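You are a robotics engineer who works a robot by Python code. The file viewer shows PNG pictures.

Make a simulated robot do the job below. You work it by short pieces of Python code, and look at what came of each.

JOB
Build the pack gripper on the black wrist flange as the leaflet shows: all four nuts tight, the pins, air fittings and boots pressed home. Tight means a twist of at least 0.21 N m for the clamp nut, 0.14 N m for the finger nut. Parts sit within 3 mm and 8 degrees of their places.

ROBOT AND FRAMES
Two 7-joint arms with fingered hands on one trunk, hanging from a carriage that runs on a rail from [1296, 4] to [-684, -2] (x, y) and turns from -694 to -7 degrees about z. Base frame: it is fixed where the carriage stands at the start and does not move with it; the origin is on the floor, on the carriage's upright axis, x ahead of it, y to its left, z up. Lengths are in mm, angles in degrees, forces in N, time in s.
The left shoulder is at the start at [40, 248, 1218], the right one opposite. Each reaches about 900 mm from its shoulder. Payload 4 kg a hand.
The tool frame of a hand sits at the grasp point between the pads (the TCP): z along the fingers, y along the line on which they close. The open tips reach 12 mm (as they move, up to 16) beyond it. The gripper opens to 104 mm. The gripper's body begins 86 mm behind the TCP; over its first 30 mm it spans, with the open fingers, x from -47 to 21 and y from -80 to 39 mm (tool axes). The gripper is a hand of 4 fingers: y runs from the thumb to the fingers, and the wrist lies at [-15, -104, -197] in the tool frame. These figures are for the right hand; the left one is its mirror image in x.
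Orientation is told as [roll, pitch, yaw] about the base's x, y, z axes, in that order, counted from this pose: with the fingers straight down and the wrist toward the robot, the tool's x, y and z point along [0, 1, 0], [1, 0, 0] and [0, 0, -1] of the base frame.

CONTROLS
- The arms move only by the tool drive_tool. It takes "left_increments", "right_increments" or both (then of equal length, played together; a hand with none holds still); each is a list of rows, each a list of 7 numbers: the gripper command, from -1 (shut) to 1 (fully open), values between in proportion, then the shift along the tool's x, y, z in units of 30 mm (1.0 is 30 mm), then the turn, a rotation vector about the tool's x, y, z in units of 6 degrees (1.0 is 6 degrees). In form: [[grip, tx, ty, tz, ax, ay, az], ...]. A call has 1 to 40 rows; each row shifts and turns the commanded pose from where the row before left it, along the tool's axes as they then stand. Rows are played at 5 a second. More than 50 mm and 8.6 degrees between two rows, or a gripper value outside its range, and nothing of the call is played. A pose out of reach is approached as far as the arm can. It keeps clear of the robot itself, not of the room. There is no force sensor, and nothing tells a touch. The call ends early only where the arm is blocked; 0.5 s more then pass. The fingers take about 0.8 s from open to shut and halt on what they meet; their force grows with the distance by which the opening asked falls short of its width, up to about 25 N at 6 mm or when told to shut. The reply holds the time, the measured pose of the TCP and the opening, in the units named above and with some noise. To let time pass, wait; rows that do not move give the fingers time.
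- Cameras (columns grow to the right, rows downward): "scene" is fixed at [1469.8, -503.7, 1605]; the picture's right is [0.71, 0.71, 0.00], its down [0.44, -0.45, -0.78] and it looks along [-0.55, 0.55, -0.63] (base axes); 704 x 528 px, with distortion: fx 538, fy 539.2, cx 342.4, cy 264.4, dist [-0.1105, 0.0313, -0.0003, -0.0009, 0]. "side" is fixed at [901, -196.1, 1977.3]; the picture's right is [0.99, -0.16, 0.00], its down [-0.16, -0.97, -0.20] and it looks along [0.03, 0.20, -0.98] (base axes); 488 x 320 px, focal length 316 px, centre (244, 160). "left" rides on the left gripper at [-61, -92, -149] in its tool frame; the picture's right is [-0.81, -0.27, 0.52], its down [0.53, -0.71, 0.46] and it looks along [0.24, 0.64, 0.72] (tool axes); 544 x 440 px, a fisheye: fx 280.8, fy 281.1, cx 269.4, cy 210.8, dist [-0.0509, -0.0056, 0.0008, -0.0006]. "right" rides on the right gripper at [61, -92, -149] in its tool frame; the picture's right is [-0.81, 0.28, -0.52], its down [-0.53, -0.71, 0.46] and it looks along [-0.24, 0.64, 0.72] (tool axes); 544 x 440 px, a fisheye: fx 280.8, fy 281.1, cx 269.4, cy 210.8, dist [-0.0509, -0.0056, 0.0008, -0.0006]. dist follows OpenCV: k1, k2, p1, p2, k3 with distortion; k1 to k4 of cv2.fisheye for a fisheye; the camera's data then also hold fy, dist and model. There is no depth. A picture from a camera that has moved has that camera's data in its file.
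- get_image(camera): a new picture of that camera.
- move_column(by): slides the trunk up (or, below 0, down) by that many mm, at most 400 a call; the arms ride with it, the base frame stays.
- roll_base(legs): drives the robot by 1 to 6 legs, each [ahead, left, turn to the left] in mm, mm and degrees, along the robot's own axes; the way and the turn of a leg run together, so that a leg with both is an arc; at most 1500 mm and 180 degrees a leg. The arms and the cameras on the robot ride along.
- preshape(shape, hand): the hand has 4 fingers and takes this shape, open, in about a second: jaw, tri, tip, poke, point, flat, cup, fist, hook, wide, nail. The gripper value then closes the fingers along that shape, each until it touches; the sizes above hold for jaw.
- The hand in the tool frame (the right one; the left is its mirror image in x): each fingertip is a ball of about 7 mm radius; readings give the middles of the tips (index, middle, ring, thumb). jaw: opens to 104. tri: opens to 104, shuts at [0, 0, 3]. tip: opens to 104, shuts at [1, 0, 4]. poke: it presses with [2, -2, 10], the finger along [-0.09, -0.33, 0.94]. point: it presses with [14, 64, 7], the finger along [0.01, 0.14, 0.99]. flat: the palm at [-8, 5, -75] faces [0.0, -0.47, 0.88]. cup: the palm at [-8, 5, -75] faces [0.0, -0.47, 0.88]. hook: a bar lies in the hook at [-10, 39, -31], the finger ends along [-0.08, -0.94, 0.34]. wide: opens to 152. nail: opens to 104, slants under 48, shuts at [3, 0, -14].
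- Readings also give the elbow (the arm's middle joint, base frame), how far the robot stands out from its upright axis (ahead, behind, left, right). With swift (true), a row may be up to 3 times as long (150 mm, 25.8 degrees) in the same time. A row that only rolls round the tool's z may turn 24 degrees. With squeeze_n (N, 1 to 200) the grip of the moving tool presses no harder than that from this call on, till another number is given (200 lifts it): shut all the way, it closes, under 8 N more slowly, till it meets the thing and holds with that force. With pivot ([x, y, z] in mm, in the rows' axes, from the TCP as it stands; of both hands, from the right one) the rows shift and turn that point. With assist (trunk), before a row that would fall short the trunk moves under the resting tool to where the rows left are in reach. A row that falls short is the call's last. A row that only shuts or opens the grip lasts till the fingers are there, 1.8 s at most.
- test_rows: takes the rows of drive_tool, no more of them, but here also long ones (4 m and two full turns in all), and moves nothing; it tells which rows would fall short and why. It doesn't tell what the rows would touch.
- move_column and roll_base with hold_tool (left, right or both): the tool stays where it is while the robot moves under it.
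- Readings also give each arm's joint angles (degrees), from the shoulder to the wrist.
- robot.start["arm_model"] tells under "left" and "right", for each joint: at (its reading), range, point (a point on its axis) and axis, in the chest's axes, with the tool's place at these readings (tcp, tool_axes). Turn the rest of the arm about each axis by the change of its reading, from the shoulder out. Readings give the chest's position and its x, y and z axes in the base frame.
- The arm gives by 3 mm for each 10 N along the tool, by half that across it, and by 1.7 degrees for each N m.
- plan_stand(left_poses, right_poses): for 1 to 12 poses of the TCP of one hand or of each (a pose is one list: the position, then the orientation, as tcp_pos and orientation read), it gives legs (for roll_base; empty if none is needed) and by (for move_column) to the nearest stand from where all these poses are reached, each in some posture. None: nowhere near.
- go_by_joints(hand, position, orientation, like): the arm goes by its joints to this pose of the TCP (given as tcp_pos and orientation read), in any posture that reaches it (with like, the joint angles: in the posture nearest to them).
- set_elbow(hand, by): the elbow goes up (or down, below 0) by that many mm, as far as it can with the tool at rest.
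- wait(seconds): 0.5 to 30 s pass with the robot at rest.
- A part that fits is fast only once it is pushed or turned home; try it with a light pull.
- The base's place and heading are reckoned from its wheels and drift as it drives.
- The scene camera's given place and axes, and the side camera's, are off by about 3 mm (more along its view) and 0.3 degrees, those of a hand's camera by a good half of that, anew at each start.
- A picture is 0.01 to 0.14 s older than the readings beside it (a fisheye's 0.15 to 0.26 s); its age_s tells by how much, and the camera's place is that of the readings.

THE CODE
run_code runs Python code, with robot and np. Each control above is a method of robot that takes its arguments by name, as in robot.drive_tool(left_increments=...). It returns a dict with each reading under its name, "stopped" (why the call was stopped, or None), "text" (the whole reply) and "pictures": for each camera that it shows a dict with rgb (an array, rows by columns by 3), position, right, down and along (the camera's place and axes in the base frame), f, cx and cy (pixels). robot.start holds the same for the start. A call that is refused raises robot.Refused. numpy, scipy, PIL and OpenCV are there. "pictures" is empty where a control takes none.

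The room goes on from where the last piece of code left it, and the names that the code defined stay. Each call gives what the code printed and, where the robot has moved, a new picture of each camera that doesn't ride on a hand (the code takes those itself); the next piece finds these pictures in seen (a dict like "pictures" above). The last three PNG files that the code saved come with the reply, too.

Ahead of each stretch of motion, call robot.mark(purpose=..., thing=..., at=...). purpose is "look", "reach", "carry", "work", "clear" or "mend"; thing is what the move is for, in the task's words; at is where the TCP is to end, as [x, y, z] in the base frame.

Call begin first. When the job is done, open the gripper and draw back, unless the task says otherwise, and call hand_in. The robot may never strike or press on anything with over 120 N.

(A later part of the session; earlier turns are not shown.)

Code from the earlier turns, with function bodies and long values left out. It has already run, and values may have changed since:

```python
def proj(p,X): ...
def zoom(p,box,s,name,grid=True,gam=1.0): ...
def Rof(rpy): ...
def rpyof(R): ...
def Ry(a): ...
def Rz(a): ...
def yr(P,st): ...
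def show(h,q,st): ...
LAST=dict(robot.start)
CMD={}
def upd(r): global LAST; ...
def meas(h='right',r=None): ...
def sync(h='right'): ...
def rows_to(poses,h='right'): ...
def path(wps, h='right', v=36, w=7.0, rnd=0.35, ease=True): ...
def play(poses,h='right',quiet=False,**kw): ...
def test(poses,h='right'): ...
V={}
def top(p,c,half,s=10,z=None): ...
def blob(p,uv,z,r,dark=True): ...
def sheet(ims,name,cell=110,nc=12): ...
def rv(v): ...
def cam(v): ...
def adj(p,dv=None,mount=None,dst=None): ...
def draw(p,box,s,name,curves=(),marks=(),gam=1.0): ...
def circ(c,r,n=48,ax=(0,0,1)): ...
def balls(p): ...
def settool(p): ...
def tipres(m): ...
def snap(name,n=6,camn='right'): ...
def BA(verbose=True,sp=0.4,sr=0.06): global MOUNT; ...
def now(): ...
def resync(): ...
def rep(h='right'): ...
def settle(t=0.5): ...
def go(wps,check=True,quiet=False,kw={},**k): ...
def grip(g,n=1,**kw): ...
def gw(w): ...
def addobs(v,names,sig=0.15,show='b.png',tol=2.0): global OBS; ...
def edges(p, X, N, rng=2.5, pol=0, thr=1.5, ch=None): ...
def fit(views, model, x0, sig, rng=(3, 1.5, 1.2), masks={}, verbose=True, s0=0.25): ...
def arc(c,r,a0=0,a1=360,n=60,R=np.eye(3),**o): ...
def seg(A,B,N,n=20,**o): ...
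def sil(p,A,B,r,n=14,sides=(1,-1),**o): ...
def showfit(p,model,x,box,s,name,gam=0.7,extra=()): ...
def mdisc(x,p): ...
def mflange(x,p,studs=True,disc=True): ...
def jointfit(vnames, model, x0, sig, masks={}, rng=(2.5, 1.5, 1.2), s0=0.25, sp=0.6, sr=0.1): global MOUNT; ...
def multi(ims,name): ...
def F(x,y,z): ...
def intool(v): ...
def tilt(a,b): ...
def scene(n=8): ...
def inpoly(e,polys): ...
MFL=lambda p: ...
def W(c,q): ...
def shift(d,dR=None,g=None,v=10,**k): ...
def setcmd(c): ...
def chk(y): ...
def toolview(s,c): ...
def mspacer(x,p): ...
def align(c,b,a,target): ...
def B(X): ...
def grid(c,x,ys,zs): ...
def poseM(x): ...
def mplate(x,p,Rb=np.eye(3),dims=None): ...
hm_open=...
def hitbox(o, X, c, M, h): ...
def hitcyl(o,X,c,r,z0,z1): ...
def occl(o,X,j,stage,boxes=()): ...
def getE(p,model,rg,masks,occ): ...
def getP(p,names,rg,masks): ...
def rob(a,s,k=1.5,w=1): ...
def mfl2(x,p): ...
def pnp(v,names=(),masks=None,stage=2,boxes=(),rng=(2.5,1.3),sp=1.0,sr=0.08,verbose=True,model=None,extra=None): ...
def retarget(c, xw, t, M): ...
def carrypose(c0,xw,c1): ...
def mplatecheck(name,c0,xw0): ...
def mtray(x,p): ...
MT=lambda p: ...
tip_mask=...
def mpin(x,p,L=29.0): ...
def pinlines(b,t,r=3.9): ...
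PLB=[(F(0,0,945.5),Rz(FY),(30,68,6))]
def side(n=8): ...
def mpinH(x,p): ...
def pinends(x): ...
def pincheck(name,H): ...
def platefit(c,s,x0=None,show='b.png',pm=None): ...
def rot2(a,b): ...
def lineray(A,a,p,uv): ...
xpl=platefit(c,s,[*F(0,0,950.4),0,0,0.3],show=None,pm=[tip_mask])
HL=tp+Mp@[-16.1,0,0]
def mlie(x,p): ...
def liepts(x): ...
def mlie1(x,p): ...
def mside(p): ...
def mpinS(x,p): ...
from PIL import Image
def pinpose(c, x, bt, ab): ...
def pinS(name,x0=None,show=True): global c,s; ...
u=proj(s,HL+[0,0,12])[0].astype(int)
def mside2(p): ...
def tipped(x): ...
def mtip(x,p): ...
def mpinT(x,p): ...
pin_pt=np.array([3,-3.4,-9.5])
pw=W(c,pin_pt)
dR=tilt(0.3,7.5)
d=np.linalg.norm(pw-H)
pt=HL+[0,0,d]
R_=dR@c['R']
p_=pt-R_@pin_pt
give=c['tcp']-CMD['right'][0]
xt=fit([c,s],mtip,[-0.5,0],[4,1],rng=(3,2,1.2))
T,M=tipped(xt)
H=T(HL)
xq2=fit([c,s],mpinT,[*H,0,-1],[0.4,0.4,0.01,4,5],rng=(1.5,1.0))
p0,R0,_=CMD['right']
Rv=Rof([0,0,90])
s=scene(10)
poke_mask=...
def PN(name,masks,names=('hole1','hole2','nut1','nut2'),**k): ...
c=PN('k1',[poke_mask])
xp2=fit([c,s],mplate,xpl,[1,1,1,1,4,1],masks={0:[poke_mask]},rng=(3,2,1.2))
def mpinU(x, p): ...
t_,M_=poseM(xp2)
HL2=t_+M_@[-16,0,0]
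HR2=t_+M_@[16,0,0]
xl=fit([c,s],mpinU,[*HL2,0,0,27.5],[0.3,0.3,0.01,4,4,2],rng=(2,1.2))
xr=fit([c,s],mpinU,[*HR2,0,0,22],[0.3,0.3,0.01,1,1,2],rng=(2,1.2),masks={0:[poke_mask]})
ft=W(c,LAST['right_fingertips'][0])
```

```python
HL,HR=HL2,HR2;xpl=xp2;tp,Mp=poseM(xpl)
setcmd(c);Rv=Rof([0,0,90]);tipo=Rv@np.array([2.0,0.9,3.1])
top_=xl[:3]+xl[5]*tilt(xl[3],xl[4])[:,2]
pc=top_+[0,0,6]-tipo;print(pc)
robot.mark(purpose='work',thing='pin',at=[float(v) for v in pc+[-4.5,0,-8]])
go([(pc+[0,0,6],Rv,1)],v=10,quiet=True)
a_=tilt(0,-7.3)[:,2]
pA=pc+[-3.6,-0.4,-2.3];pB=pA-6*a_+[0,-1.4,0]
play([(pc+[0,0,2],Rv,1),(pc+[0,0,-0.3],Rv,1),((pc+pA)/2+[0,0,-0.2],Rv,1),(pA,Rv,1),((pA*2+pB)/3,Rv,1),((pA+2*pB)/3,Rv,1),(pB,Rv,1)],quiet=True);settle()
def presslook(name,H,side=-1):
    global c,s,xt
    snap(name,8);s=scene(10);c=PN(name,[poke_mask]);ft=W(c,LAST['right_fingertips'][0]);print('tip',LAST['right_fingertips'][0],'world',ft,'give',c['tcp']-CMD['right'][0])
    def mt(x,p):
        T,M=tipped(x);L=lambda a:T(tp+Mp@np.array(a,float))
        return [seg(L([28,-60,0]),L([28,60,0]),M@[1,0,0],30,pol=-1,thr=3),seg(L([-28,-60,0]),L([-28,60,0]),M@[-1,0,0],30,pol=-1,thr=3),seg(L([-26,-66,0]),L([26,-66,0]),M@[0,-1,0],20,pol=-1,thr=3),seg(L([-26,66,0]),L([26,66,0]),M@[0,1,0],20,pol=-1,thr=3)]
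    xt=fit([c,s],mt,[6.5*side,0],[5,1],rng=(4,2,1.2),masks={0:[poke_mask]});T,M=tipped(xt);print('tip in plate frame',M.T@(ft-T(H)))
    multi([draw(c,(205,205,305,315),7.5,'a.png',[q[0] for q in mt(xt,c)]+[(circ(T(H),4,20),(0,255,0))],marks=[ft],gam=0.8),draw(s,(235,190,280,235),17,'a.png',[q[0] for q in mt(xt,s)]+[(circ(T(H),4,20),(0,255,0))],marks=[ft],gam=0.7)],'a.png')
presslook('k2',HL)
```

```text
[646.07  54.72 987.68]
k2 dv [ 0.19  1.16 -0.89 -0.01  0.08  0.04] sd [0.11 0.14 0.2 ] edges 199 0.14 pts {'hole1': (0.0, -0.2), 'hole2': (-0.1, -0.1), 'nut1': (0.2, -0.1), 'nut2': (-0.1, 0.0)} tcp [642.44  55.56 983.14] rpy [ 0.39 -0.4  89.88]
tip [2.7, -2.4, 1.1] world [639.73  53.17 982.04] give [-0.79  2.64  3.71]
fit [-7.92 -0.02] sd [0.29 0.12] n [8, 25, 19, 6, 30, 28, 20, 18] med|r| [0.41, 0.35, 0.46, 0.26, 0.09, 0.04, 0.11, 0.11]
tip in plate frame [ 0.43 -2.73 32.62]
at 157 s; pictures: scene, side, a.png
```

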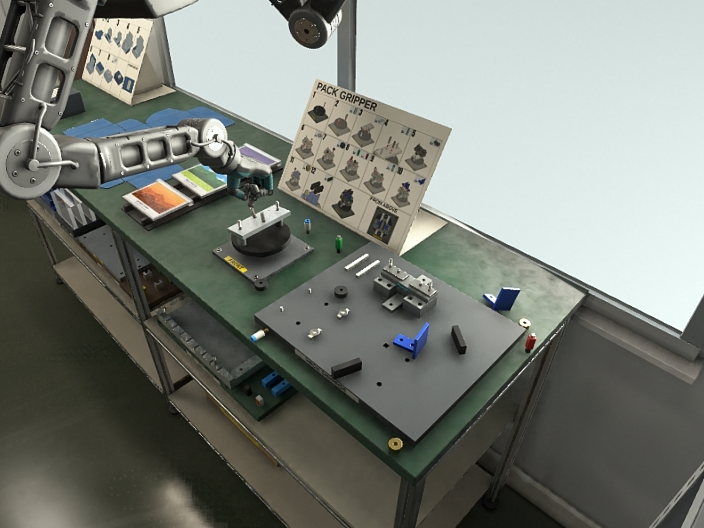

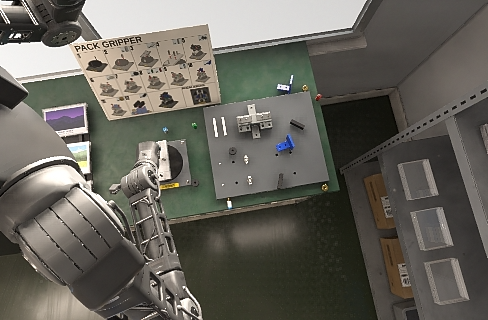

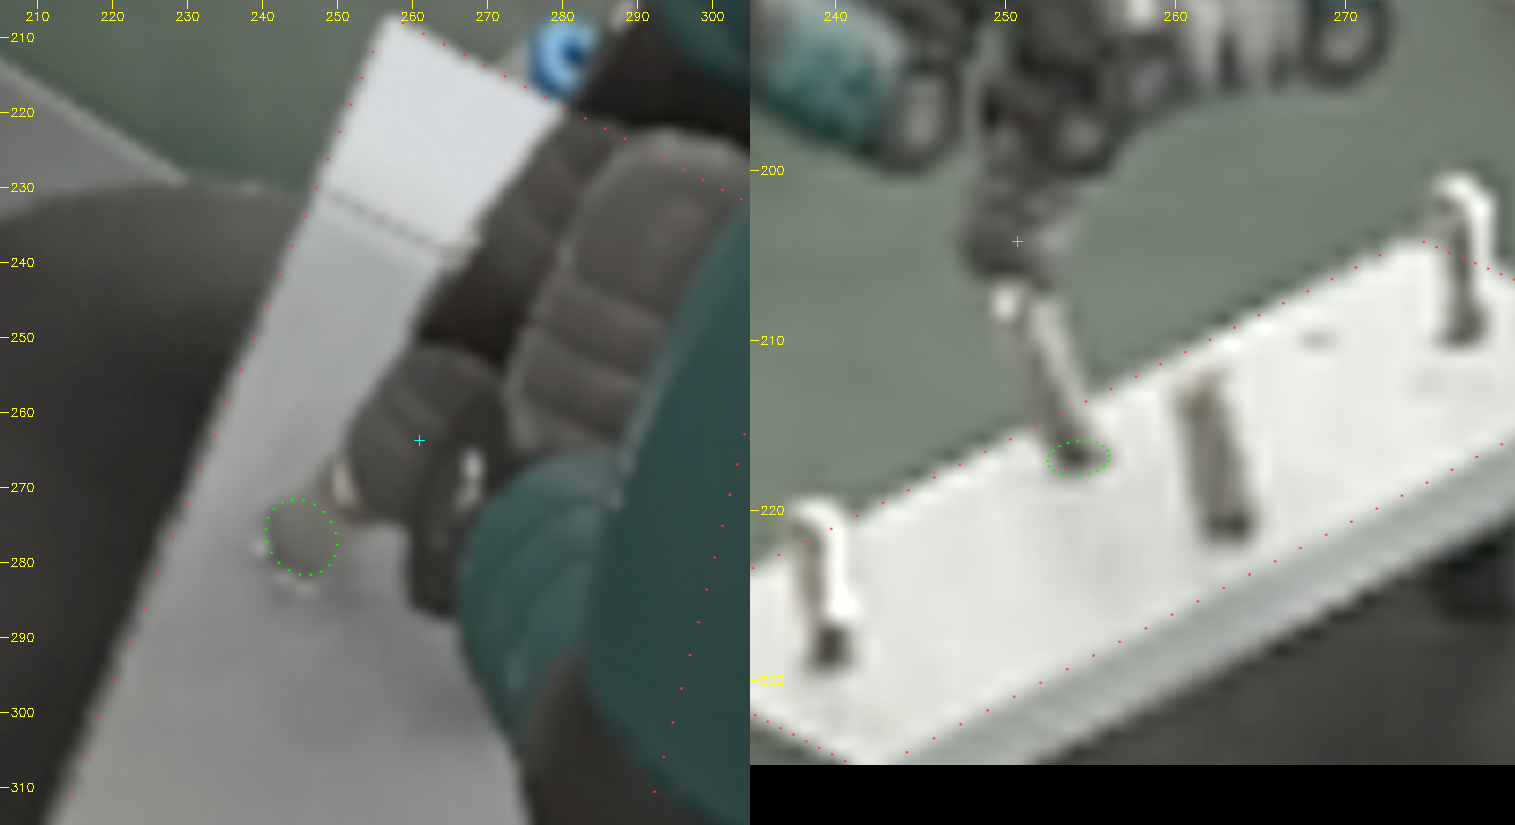

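```python
p0=CMD['right'][0].copy();a_=tilt(0,-7.9)[:,2]
play([(p0+[-0.2,1.3,0],Rv,1),(p0+[-0.3,2.6,-0.3],Rv,1),(p0+[-0.3,2.8,0]-2*a_,Rv,1),(p0+[-0.3,2.9,0]-4*a_,Rv,1),(p0+[-0.3,3.0,0]-5.5*a_,Rv,1)],quiet=True);settle()
presslook('k3',HL)
```

```text
k3 dv [-0.97  0.12  0.26 -0.    0.08  0.02] sd [0.1  0.14 0.2 ] edges 193 0.16 pts {'hole1': (0.1, -0.2), 'hole2': (-0.1, -0.2), 'nut1': (0.2, -0.0), 'nut2': (-0.1, 0.1)} tcp [641.87  58.61 978.6 ] rpy [ 0.42 -0.24 89.87]
tip [4.1, -9.9, -1.7] world [637.76  48.72 980.28] give [-1.82  2.7   4.61]
fit [-8.06 -0.02] sd [0.29 0.1 ] n [9, 28, 16, 5, 30, 28, 20, 18] med|r| [0.4, 0.2, 0.53, 0.08, 0.12, 0.06, 0.26, 0.09]
tip in plate frame [-1.67 -7.18 31.18]
at 159 s; pictures: scene, side, a.png
```

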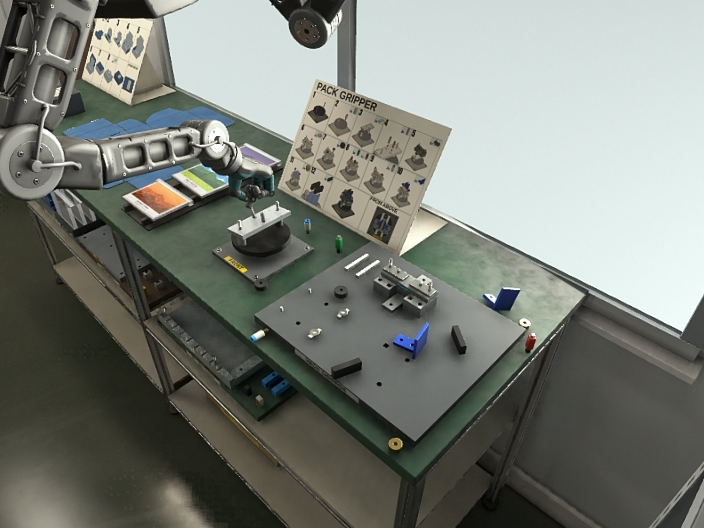

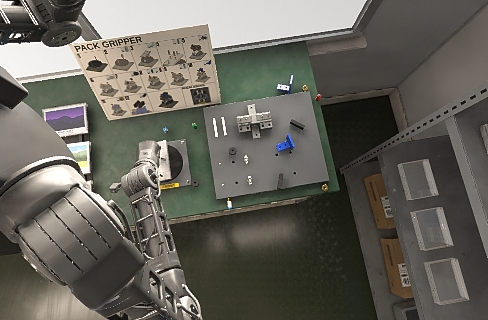

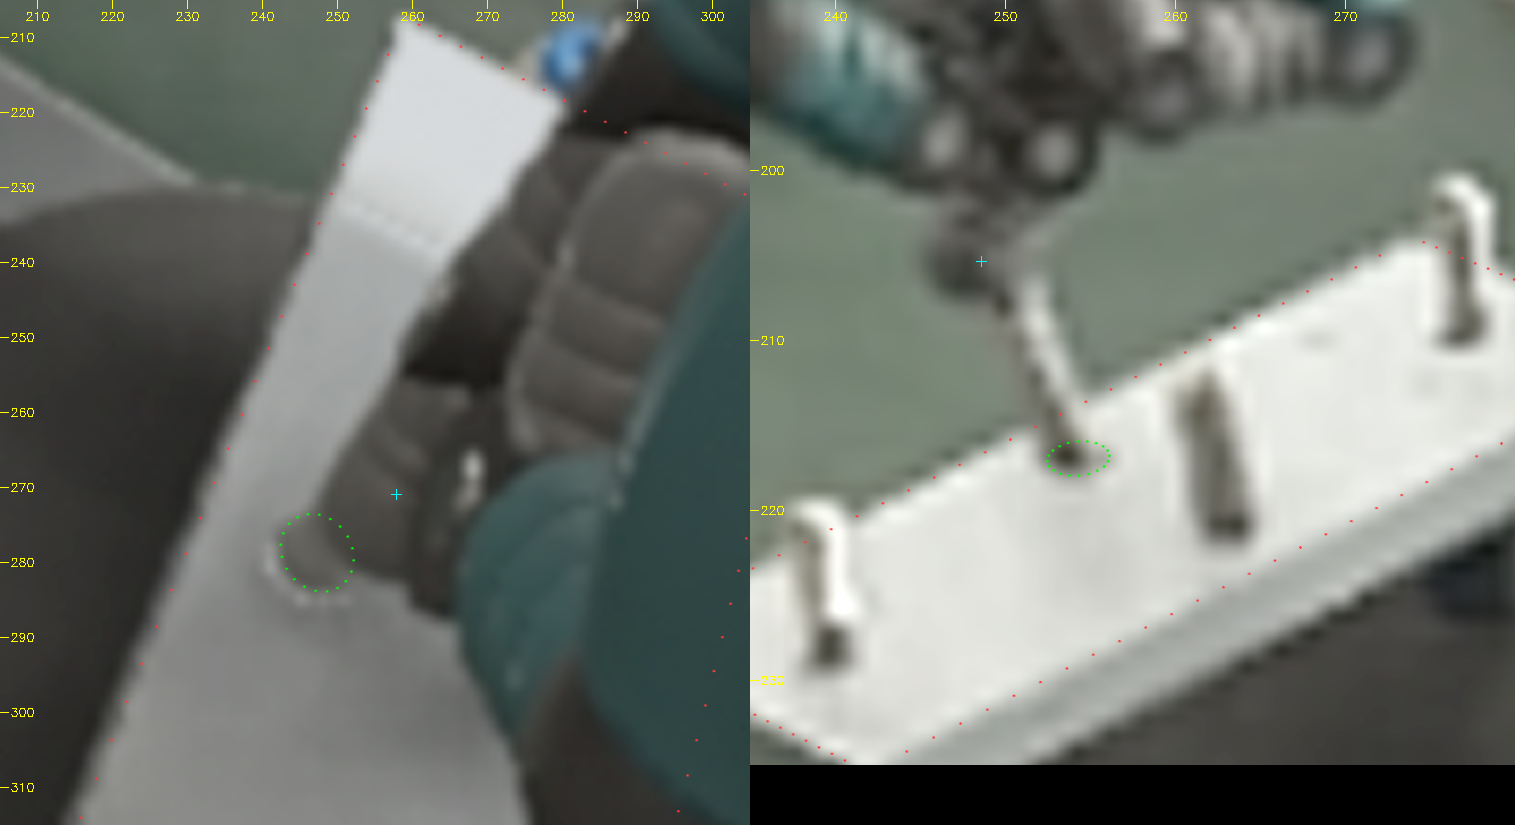

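```python
T,M=tipped(xt);H=T(HL)
def mpinT2(x,p):
    t=np.array(x[:3]);M=tilt(x[3],x[4]);a=M[:,2]
    return sil(p,t+8*a,t+23*a,3.85,14,ch=(-1,1,0),thr=1.0)+sil(p,t+2*a,t+6*a,3.85,5,pol=1)
sd_=side(12)
for tx in (0,5):
    xq3=fit([s],mpinT2,[*H,tx,-10],[0.3,0.3,0.01,0.01,5],rng=(1.5,1.0))
u2=proj(sd_,H)[0].astype(int)
multi([draw(s,(240,197,270,227),26,'a.png',[q[0] for q in mpinT2(xq3,s)]+[(circ(H,4,20),(0,255,0)),(np.array([H+M[:,2]*h for h in np.arange(0,29,2)]),(0,255,255))],gam=0.7),draw(c,(230,245,280,295),15.6,'a.png',[(circ(H,4,20),(0,255,0)),(np.array([H+M[:,2]*h for h in np.arange(0,29,2)]),(0,255,255))],gam=0.6)],'a.png')
print(CMD['right'][0],pc,pA,pB)
```

```text
fit [643.65  55.67 949.65   0.   -15.15] sd [0.29 0.28 0.01 0.01 4.59] n [3, 7, 0, 5] med|r| [0.61, 0.79, None, 0.25]
fit [643.63  55.56 949.65   5.   -21.35] sd [0.29 0.26 0.01 0.01 2.49] n [14, 13, 0, 5] med|r| [0.14, 0.07, None, 0.09]
[643.68  55.92 973.98] [646.07  54.72 987.68] [642.47  54.32 985.38] [643.23  52.92 979.43]
at 159 s; pictures: a.png
```

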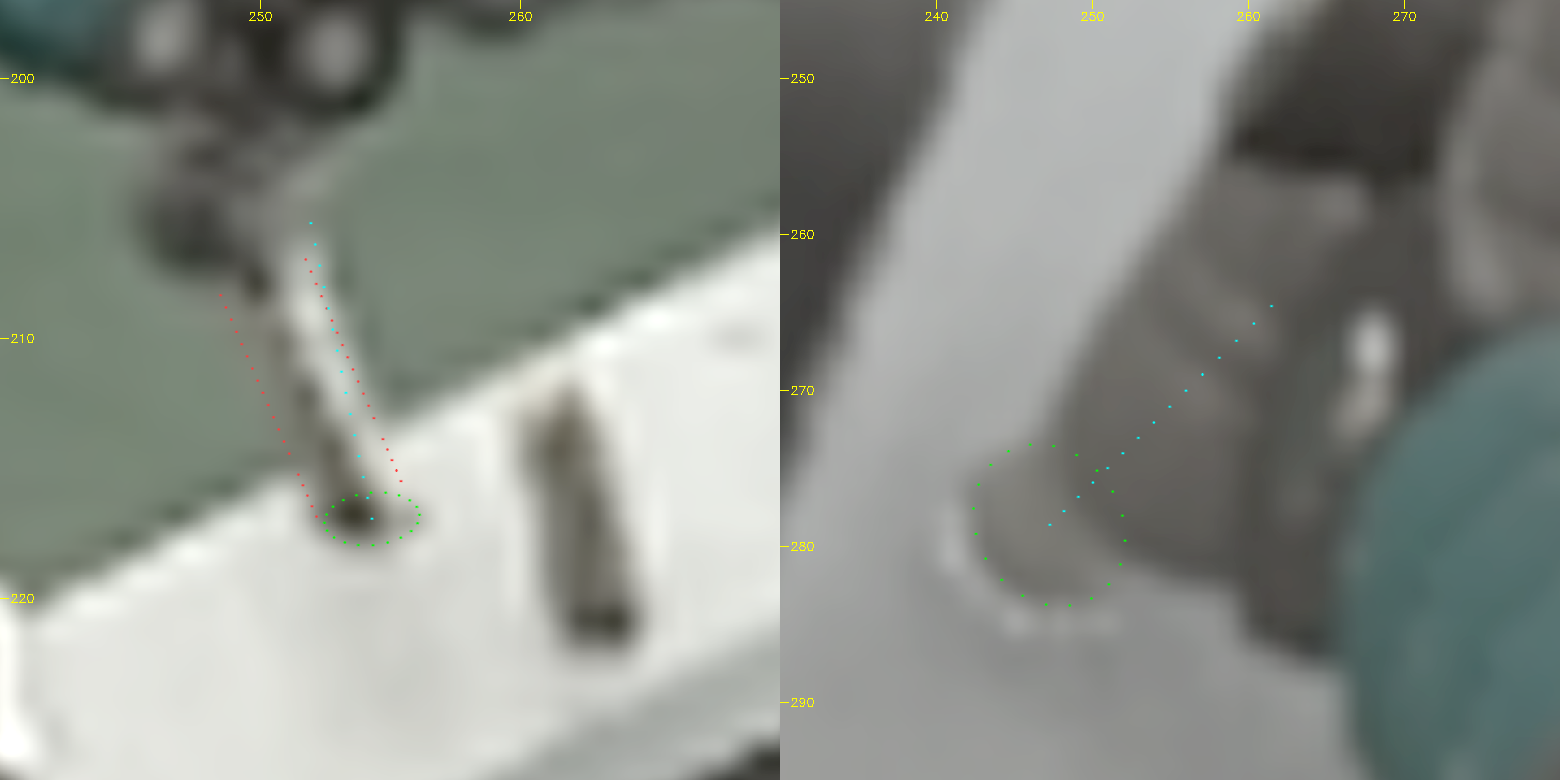

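```python
for k,v in V.items():
    if 'tips' in v and 'cmd' in v: 
        cc=cam(k);print(k,np.round(cc['tcp'],1),np.round(rpyof(cc['R']),1),'give',np.round(cc['tcp']-v['cmd'][0],1),v['tips'][0],v['tips'][1],v['tips'][3])
```

```text
R3 [1086.   143.4  975.6] [-0.2  0.4 72.1] give [1.  3.4 0.6] [8.7, 25.3, 3.3] [-9.0, 27.7, 2.6] [0.3, -27.9, 3.1]
R4 [1086.8  139.7  975.5] [-0.1  0.4 71.7] give [ 1.8 -0.3  0.5] [9.5, 28.1, 3.9] [-9.4, 27.9, 3.5] [-0.2, -28.3, 3.3]
g1 [1087.3  139.3  900.8] [-0.3 -0.2 72.3] give [-0.8 -0.5  0.8] [9.0, 26.3, 3.9] [-8.8, 27.3, 3.8] [0.6, -27.4, 2.9]
g2 [1086.7  138.   926.4] [-0.2 -0.1 72.2] give [-1.3 -1.8  1.4] [9.1, 11.2, 3.9] [-8.5, 12.9, 3.9] [0.6, -11.8, 3.5]
h1 [ 659.8  105.2 1011.5] [ 0.1  0.  60.2] give [-2.2 -1.8 -0.5] [9.1, 11.2, 3.9] [-8.4, 10.5, 4.1] [0.6, -11.8, 3.5]
h2 [661.7 106.7 998.6] [ 0.1 -0.  60.2] give [-1.2 -2.4 -0.6] [9.1, 11.2, 3.9] [-8.4, 10.5, 4.1] [0.6, -11.8, 3.5]
h3 [660.8 107.5 996.8] [ 0.1  0.  60.3] give [-1.1 -2.3 -0.4] [9.1, 11.2, 3.9] [-8.4, 10.5, 4.1] [0.6, -11.8, 3.5]
h4 [660.6 107.7 987.5] [ 0.1 -0.  60.2] give [-1.2 -2.1 -0.7] [9.1, 11.2, 3.9] [-9.1, 11.2, 2.9] [0.6, -11.8, 3.5]
g3 [773.1 -84.  882.9] [ 0.1 -0.  60.3] give [ 0.2 -1.   0.9] [9.2, 26.2, 3.8] [-9.2, 26.0, 3.6] [0.7, -25.7, 3.1]
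h5 [660.5   2.6 999.8] [ 0.1  0.  59.7] give [-0.1 -0.5  0.2] [7.9, 6.8, 3.9] [-8.6, 8.2, 3.2] [-0.7, -17.2, 1.8]
h6 [661.2   8.6 996.2] [-2.9  0.7 59.7] give [-0.5 -0.3 -0.4] [9.0, 6.2, 4.0] [-9.4, 8.6, 4.0] [-1.0, -17.2, 2.9]
h7 [662.    9.3 986.7] [-2.8  0.8 59.7] give [0.5 0.4 0.5] [9.0, 6.2, 4.0] [-9.4, 8.6, 4.0] [-1.0, -17.2, 2.9]
p1 [871.6 160.2 956.3] [ 0.2  0.2 -0.2] give [ 0.7 -1.7  1.3] [9.9, 38.6, 3.5] [-9.2, 38.7, 4.7] [0.1, -38.7, 3.1]
p2 [870.2 161.8 894.3] [ 0.2  0.2 -0.2] give [ 1.2  0.1 -0.7] [9.0, 37.3, 4.6] [-9.7, 38.2, 5.0] [0.1, -38.7, 3.1]
p3 [866.5 162.1 912.8] [ 0.2  0.1 -0.2] give [-1.7  0.3 -0.4] [9.6, 33.1, 4.5] [-9.1, 33.6, 3.4] [0.4, -31.8, 3.6]
p4 [658.5  55.5 992.6] [-0.1 -0.2  0.2] give [-1.1 -0.4 -1.4] [9.6, 33.1, 4.5] [-9.1, 33.6, 3.4] [-1.0, -32.4, 3.4]
p5 [661.7  55.6 983.4] [-0.9 -0.1 -1. ] give [-0.2 -0.1 -0. ] [9.6, 33.1, 4.5] [-9.1, 33.6, 3.4] [1.1, -32.0, 2.3]
p6 [662.5  55.  982.1] [-1.1  0.3  0.8] give [ 0.4  0.1 -0.4] [9.6, 33.1, 4.5] [-9.1, 33.6, 3.4] [0.3, -31.7, 2.5]
p7 [662.1  55.  977.4] [-0.8 -0.   0.3] give [-0.  -0.1  0.6] [9.6, 33.1, 4.5] [-9.1, 33.6, 3.4] [0.3, -31.7, 2.5]
p8 [662.1  55.3 948.2] [-0.8 -0.1  0.3] give [ 0.1  0.2 -0.3] [9.6, 33.1, 4.5] [-9.1, 33.6, 3.4] [-0.9, -31.6, 3.2]
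q0 [ 671.6   61.3 1008.4] [-0.3  0.   5.1] give [-2.5  2.   2.2] [0.2, 56.6, 2.9] [-9.0, -4.5, -41.4] [0.3, -59.2, 2.3]
q1 [920.5 270.9 922.9] [-0.1  0.1 39.9] give [-1.1  0.8 -2.1] [0.2, 16.3, 3.6] [-8.1, -3.9, -47.4] [-0.2, -18.1, 3.0]
q2 [923.1 269.7 886.1] [-0.2  0.1 39.9] give [ 0.7 -0.1  1.1] [1.0, 14.8, 3.7] [-8.1, -3.9, -47.4] [0.3, -15.0, 3.3]
q3 [923.1 269.9 907.8] [-0.2  0.1 39.8] give [ 0.3  0.4 -1.4] [0.7, 9.4, 3.9] [-8.7, -3.4, -57.6] [0.0, -8.0, 3.8]
q4 [645.1  53.6 984.8] [ 0.4 -0.1 52.3] give [-0.5 -1.8  1.5] [3.5, -4.8, 0.3] [-9.1, -2.3, -57.8] [-7.6, 3.2, -0.9]
q5 [ 933.4 -115.9  918.2] [-0.4 -0.  45.2] give [1.  0.  3.2] [0.3, 13.6, 4.1] [-8.8, -3.6, -47.2] [0.8, -14.4, 3.2]
q6 [ 933.  -118.2  884.1] [ 0.2 -0.1 44.7] give [-0.6 -0.1 -0.9] [0.3, 13.6, 4.1] [-8.8, -3.6, -47.2] [0.8, -14.4, 3.2]
q7 [ 932.  -118.7  883.6] [ 0.2 -0.1 44.7] give [-1.1 -0.5 -0.4] [1.2, 8.6, 5.2] [-7.9, -3.1, -54.9] [1.0, -10.0, 3.0]
q8 [678.3  56.4 981.5] [ 0.  -0.  49.9] give [ 0.7  0.6 -0.7] [1.2, 8.6, 5.2] [-7.9, -3.1, -54.9] [1.0, -10.0, 3.0]
q9 [677.3  56.2 975.8] [-1.4 -2.7 50. ] give [-0.7 -0.6  0.3] [1.2, 8.6, 5.2] [-7.9, -3.1, -54.9] [1.0, -10.0, 3.0]
q10 [678.6  58.2 969.5] [-1.3 -2.9 49.9] give [0.4 1.1 1.9] [1.4, 8.4, 5.0] [-7.9, -3.1, -54.9] [0.9, -10.5, 2.8]
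q11 [681.9  58.5 966.4] [ 6.   0.6 49.8] give [0.9 1.5 2.2] [1.0, 7.7, 4.3] [-7.9, -3.1, -54.9] [-0.3, -11.5, 3.4]
q12 [680.8  57.  965.1] [ 6.   0.4 49.8] give [1.4 2.2 3.4] [1.0, 7.7, 4.3] [-8.2, -2.1, -57.7] [0.1, -9.2, 2.6]
q13 [680.3  56.4 961.8] [ 5.9  0.5 49.8] give [2.2 2.7 3.1] [0.8, 7.1, 4.3] [-8.2, -2.1, -57.7] [0.1, -9.2, 2.6]
q14 [679.8  56.7 961.1] [ 6.1  0.6 49.8] give [2.  2.7 5.9] [0.8, 7.1, 4.3] [-8.2, -2.1, -57.7] [0.1, -9.2, 2.6]
q15 [ 687.9   57.  1002.8] [ 0.1  0.1 58.2] give [ 0.1  0.3 -0.7] [0.1, 16.3, 4.5] [-9.0, -3.9, -46.5] [-0.4, -18.8, 3.0]
r1 [834.9 108.4 910.9] [ 32.9  -0.1 116.2] give [-2.6 -0.7  2.1] [1.5, 13.9, 3.8] [-9.0, -3.9, -46.5] [0.6, -15.6, 2.6]
r2 [837.5 110.3 890.4] [ 32.9  -0.1 116.1] give [1.4 1.2 2.1] [0.4, 13.0, 4.4] [-9.0, -3.9, -46.5] [0.8, -15.8, 2.7]
r3 [839.  110.5 890.5] [ 32.9  -0.1 116.1] give [2.8 1.  0.8] [2.4, 5.1, 3.3] [-9.0, -4.0, -50.3] [0.8, -9.0, 3.0]
r4 [838.7 110.2 897.3] [ 32.8  -0.1 116.2] give [ 2.5  0.7 -0.4] [2.0, 2.3, 4.5] [-8.6, -3.1, -56.2] [0.0, -6.5, 1.8]
r5 [834.4 107.8 895.1] [ -0.   -0.1 115.9] give [-0.1  0.3 -0.9] [2.6, 15.1, -14.7] [-9.3, -4.0, -47.3] [3.3, -17.8, -14.1]
r6 [837.8 108.8 872.8] [ -0.1   0.2 117.1] give [0.4 0.3 0.5] [3.2, 16.2, -13.9] [-9.3, -4.0, -47.3] [2.1, -17.4, -15.1]
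r7 [838.2 107.9 886.4] [ -0.    0.3 117.1] give [ 0.8 -0.6 -0.2] [3.3, 6.1, -13.6] [-8.7, -3.5, -57.5] [2.3, -11.2, -15.0]
r8 [654.8  64.8 988.6] [-90.2   0.1 100. ] give [2.1 1.3 0.2] [3.3, 6.1, -13.6] [-8.7, -3.5, -57.5] [2.3, -11.2, -15.0]
r8b [654.8  64.8 988.6] [-90.2   0.1 100. ] give [2.1 1.3 0.2] [3.3, 6.1, -13.6] [-8.7, -3.5, -57.5] [2.3, -11.2, -15.0]
r9 [650.7  60.6 979.8] [-89.5  -2.1 100.1] give [ 0.   0.  -0.3] [3.3, 6.1, -13.6] [-8.7, -3.5, -57.5] [2.3, -11.2, -15.0]
r10 [650.6  60.4 975.7] [-89.5  -2.2 100.1] give [-0.3 -0.4  0.4] [3.3, 6.1, -13.6] [-8.7, -3.5, -57.5] [2.3, -11.2, -15.0]
r11 [648.   60.3 972.1] [-92.3  -2.  100.2] give [-0.3 -0.3  1.1] [4.5, 5.6, -14.0] [-8.0, -2.1, -58.1] [2.3, -11.2, -15.0]
r12 [652.8  60.2 972.2] [-84.9  -3.5  99.9] give [-0.2 -0.4 -0.3] [4.0, 5.9, -14.0] [-7.8, -3.6, -56.2] [2.3, -11.2, -15.0]
k1 [ 643.9   57.4 1011.6] [-0.2  0.  89.9] give [-0.1  0.4 -0.4] [2.4, 0.4, 3.1] [-9.1, -2.8, -46.3] [6.0, -2.8, -41.1]
k2 [642.4  55.6 983.1] [ 0.4 -0.4 89.9] give [-0.8  2.6  3.7] [2.7, -2.4, 1.1] [-9.1, -2.8, -46.3] [6.0, -2.8, -41.1]
k3 [641.9  58.6 978.6] [ 0.4 -0.2 89.9] give [-1.8  2.7  4.6] [4.1, -9.9, -1.7] [-9.1, -2.8, -46.3] [6.0, -2.8, -41.1]
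at 159 s; pictures: none, as the robot has not moved
```

```python
robot.mark(purpose='mend',thing='pin',at=[float(v) for v in pc+[0,0,1]])
p3=CMD['right'][0].copy()
play([(p3+[-0.1,-0.5,2],Rv,1),(p3+[-0.1,-1.0,4],Rv,1),(pB+[0.2,1.5,1],Rv,1),(pB+[0.3,1.7,3.5],Rv,1),(pA+[1.0,0.5,0],Rv,1),(pA+[2.4,0.5,0.8],Rv,1),(pc+[0.2,0.1,-0.8],Rv,1)],quiet=True);settle()
presslook('k4',HL,side=-0.3)
```

```text
k4 dv [-0.86  0.31 -1.53 -0.01  0.07  0.02] sd [0.11 0.14 0.19] edges 199 0.15 pts {'hole1': (0.0, -0.2), 'hole2': (-0.0, -0.2), 'nut1': (0.2, -0.0), 'nut2': (-0.1, 0.1)} tcp [645.72  53.87 986.27] rpy [ 0.19  0.05 89.91]
tip [1.7, -1.3, 2.4] world [644.01  52.57 983.88] give [-0.55 -0.95 -0.61]
fit [ 0.17 -0.33] sd [0.3  0.11] n [9, 30, 12, 7, 30, 28, 20, 18] med|r| [0.31, 0.19, 0.29, 0.51, 0.12, 0.06, 0.05, 0.19]
tip in plate frame [-0.95 -3.32 33.16]
at 161 s; pictures: scene, side, a.png
```

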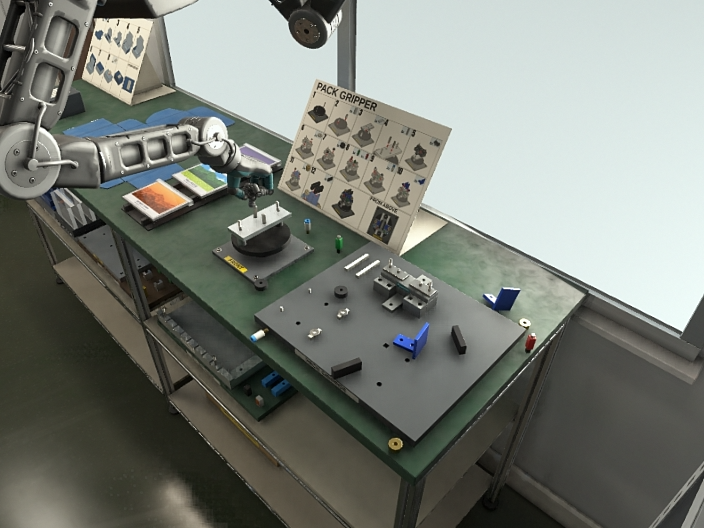

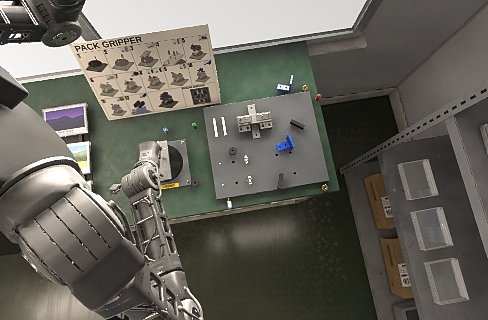

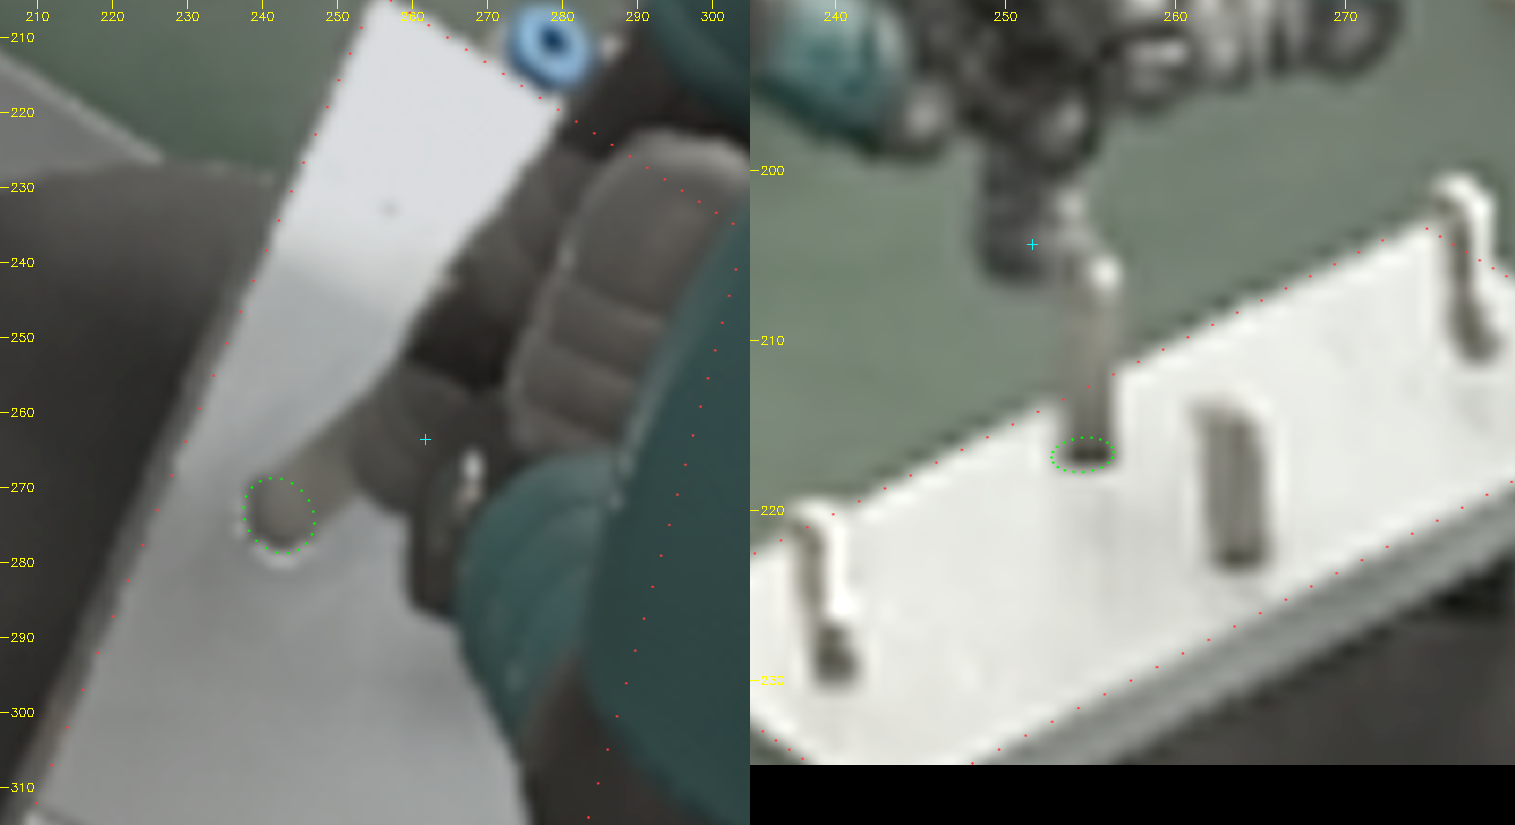

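```python
T,M=tipped(xt);H=T(HL)
def mpinT3(x,p):
    t=np.array(x[:3]);M=tilt(x[3],x[4]);a=M[:,2]
    if 'tcp' in p: return sil(p,t+1*a,t+16*a,3.85,14,pol=1)
    return sil(p,t+11*a,t+23*a,3.85,10,ch=(-1,1,0),thr=1.0)+sil(p,t+2*a,t+7*a,3.85,6,pol=1)
xq3=fit([c,s],mpinT3,[*H,-5,3],[0.3,0.3,0.01,6,6],rng=(2,1.5,1.0));print(tilt(xq3[3],xq3[4])[:,2]*28)
multi([draw(s,(240,197,270,227),26,'a.png',[q[0] for q in mpinT3(xq3,s)]+[(circ(H,4,20),(0,255,0))],gam=0.7),draw(c,(230,245,280,295),15.6,'a.png',[q[0] for q in mpinT3(xq3,c)]+[(circ(H,4,20),(0,255,0))],gam=0.6)],'a.png')
```

```text
fit [644.76  56.08 950.71  -9.78   0.91] sd [0.19 0.24 0.01 1.26 1.03] n [11, 14, 10, 10, 6, 6] med|r| [0.28, 0.11, 0.17, 0.12, 0.04, 0.34]
[ 0.44  4.76 27.59]
at 161 s; pictures: a.png
```

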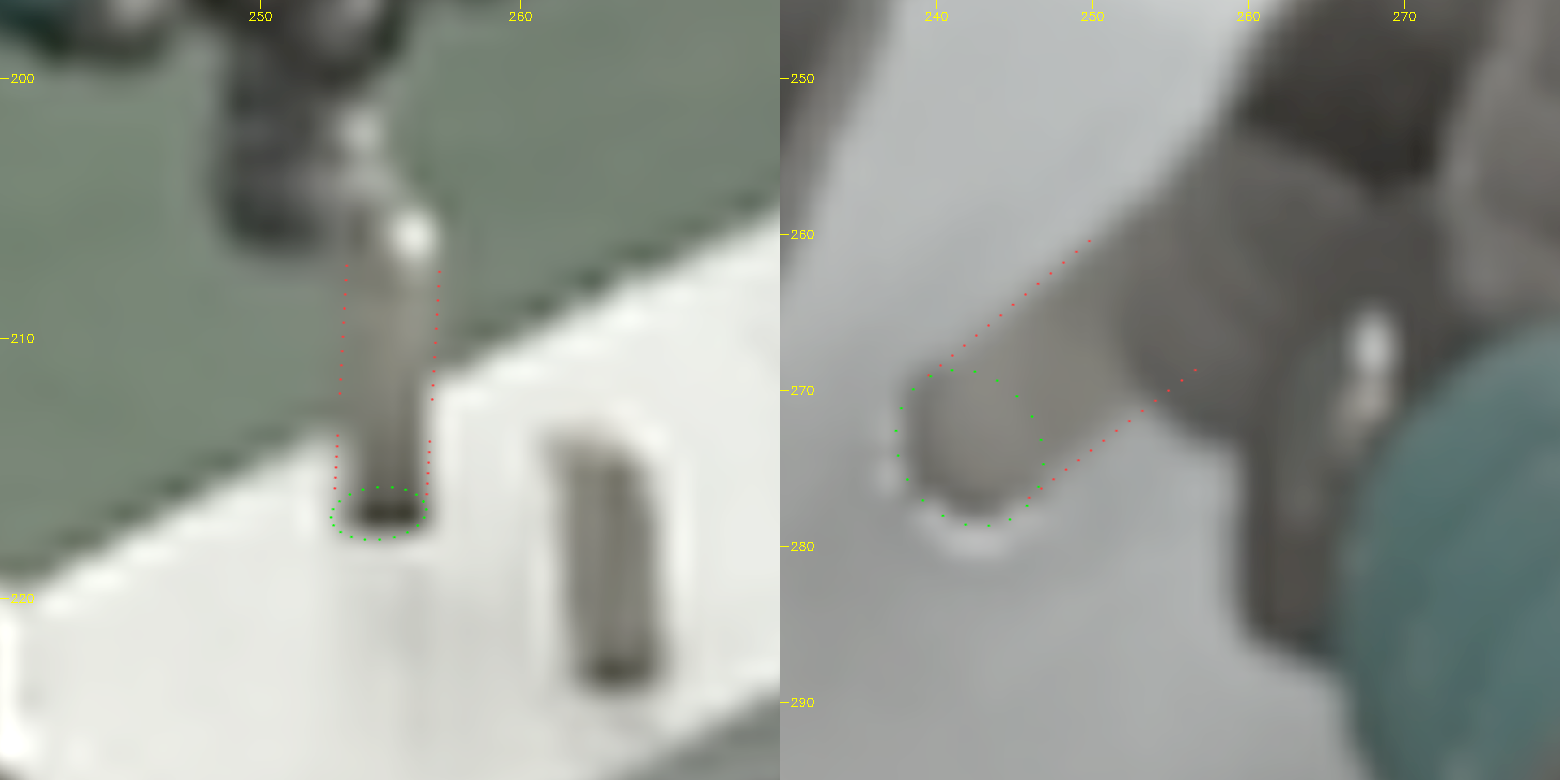

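```python
p0=CMD['right'][0].copy();R50=Rof([0,0,50])
robot.mark(purpose='mend',thing='pin',at=[644.5,55.,1000.])
play([(p0+[0,-1.2,0],Rv,1),(p0+[0,-2.6,0.3],Rv,1),(p0+[0,-3.6,1.5],Rv,1),(p0+[0,-4,5],Rv,1)],quiet=True)
go([(np.array([645,55.5,1001.]),R50,1)],v=8,w=12,quiet=True)
upd(robot.preshape(shape='tip',hand='right'));CMD['right'][2]=1.0
settle();snap('k5',8);s=scene(10);c=PN('k5',[hm_open])
xp2=fit([c,s],mplate,xpl,[1,1,1,1,4,1],masks={0:[hm_open]},rng=(3,2,1.2));t_,M_=poseM(xp2);HL2=t_+M_@[-16,0,0]
xl=fit([c,s],mpinU,[*HL2,-3,0,27.8],[0.3,0.3,0.01,6,6,1],rng=(3,2,1.2));print('top',xl[:3]+xl[5]*tilt(xl[3],xl[4])[:,2])
multi([draw(c,(215,235,295,315),10,'a.png',[q[0] for q in mpinU(xl,c)],gam=0.8),draw(s,(235,183,280,228),17,'a.png',[q[0] for q in mpinU(xl,s)],gam=0.7)],'a.png')
```

```text
Traceback (most recent call last):
  File "code104", line 4, in <module>
    go([(np.array([645,55.5,1001.]),R50,1)],v=8,w=12,quiet=True)
    ~~^^^^^^^^^^^^^^^^^^^^^^^^^^^^^^^^^^^^^^^^^^^^^^^^^^^^^^^^^^
  File "code29", line 14, in go
    r=play(ps,quiet=quiet,**kw)
  File "code11", line 43, in play
    r=upd(robot.drive_tool(**{h+'_increments':rows_to(ch,h)},**kw));CMD[h]=[np.array(ch[-1][0],float),ch[-1][1],ch[-1][2]]
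          ~~~~~~~~~~~~~~~~^^^^^^^^^^^^^^^^^^^^^^^^^^^^^^^^^^^^^^^^
Refused: row 2 steps farther than a row can; nothing moved
at 162 s; pictures: scene, side
```

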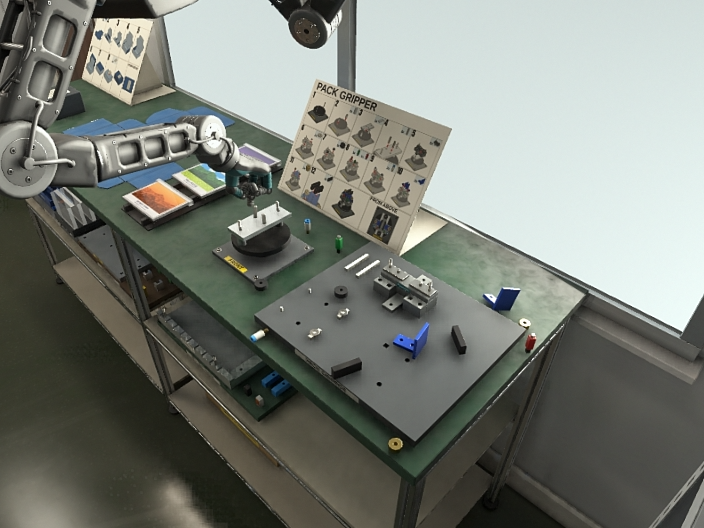

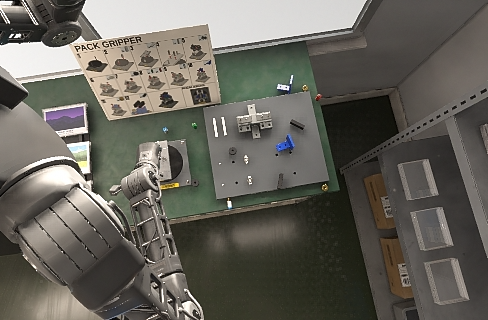

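```python
go([(np.array([645,55.5,1001.]),R50,1)],v=8,w=8,quiet=True)
upd(robot.preshape(shape='tip',hand='right'));CMD['right'][2]=1.0
settle();snap('k5',8);s=scene(10);c=PN('k5',[hm_open])
xp2=fit([c,s],mplate,xpl,[1,1,1,1,4,1],masks={0:[hm_open]},rng=(3,2,1.2));t_,M_=poseM(xp2);HL2=t_+M_@[-16,0,0]
xl=fit([c,s],mpinU,[*HL2,-3,0,27.8],[0.3,0.3,0.01,6,6,1],rng=(3,2,1.2));print('top',xl[:3]+xl[5]*tilt(xl[3],xl[4])[:,2])
multi([draw(c,(215,235,295,315),10,'a.png',[q[0] for q in mpinU(xl,c)],gam=0.8),draw(s,(235,183,280,228),17,'a.png',[q[0] for q in mpinU(xl,s)],gam=0.7)],'a.png')
```

```text
k5 dv [ 1.31 -0.3  -1.81 -0.04 -0.01  0.03] sd [0.14 0.18 0.25] edges 153 0.21 pts {'hole1': (0.0, -0.1), 'nut1': (-0.0, 0.0)} tcp [645.61  54.6  999.98] rpy [-0.01 -0.17 50.07]
fit [660.94  56.6  950.46   0.05   0.15   0.03] sd [0.08 0.09 0.1  0.13 0.22 0.12] n [11, 21, 20, 31, 16, 0, 15, 11, 20, 40, 18, 36, 13, 13, 16, 16] med|r| [0.18, 0.28, 0.36, 0.13, 0.15, None, 0.31, 0.24, 0.08, 0.06, 0.1, 0.09, 0.21, 0.09, 0.11, 0.13]
fit [644.94  56.59 950.5   -7.75   0.73  28.05] sd [0.25 0.19 0.01 0.77 0.86 0.34] n [14, 14, 7, 12, 12, 12] med|r| [0.15, 0.12, 0.28, 0.14, 0.12, 0.11]
top [645.3   60.38 978.29]
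at 169 s; pictures: scene, side, a.png
```

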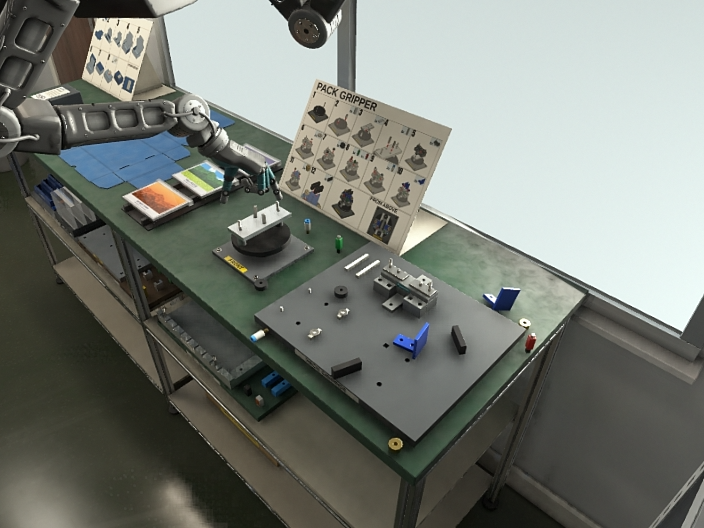

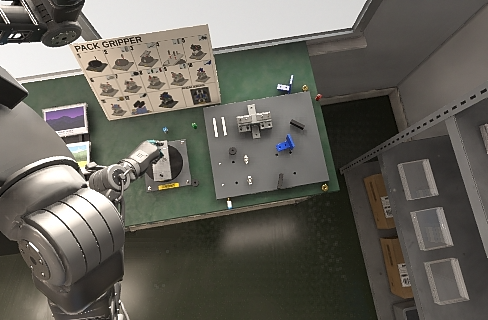

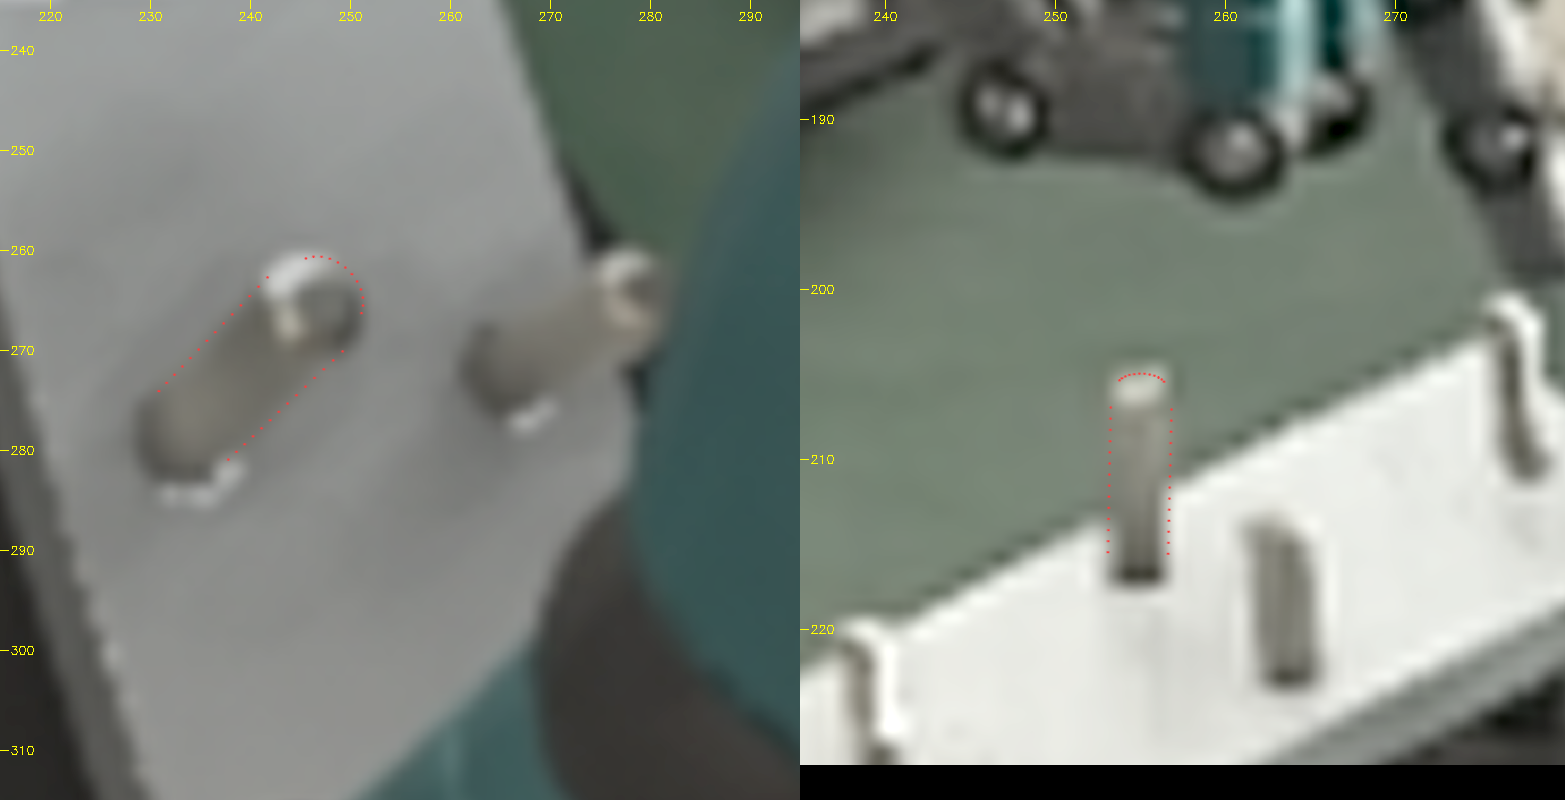

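```python
xpl=xp2;tp,Mp=poseM(xpl);HL=tp+Mp@[-16,0,0];HR=tp+Mp@[16,0,0]
setcmd(c);pin_pt=np.array([0.7,-0.3,3.8]);Mq=tilt(xl[3],xl[4]);gp=xl[:3]+23.3*Mq[:,2];Rg=Mq@R50;pg=gp-Rg@pin_pt
robot.mark(purpose='reach',thing='pin',at=[float(v) for v in pg])
go([(pg+Mq[:,2]*20,Rg,gw(30)),(pg+Mq[:,2]*10,Rg,gw(20)),(pg,Rg,gw(18))],v=5,w=4,quiet=True,kw=dict(squeeze_n=4));settle()
snap('k6',8);s=scene(10);c=PN('k6',[tip_mask]);tips=np.array(LAST['right_fingertips'])[[0,3]];print(tips,'pin grip point in tool',c['R'].T@(gp-c['tcp']))
multi([draw(c,(215,215,315,315),8,'a.png',[q[0] for q in mpinU(xl,c)],marks=[W(c,q) for q in tips],gam=0.8),draw(s,(235,183,280,228),17,'a.png',[q[0] for q in mpinU(xl,s)],marks=[W(c,q) for q in tips],gam=0.7)],'a.png')
```

```text
k6 dv [ 1.64 -0.34 -2.3  -0.02  0.04 -0.09] sd [0.12 0.16 0.24] edges 128 0.17 pts {'hole1': (-0.1, 0.1), 'nut1': (-0.0, 0.0)} tcp [645.86  60.11 977.85] rpy [-4.16  6.46 49.79]
[[  0.9  16.    3. ]
 [ -0.4 -16.9   3.5]] pin grip point in tool [ 0.55 -0.2   4.28]
at 171 s; pictures: scene, side, a.png
```

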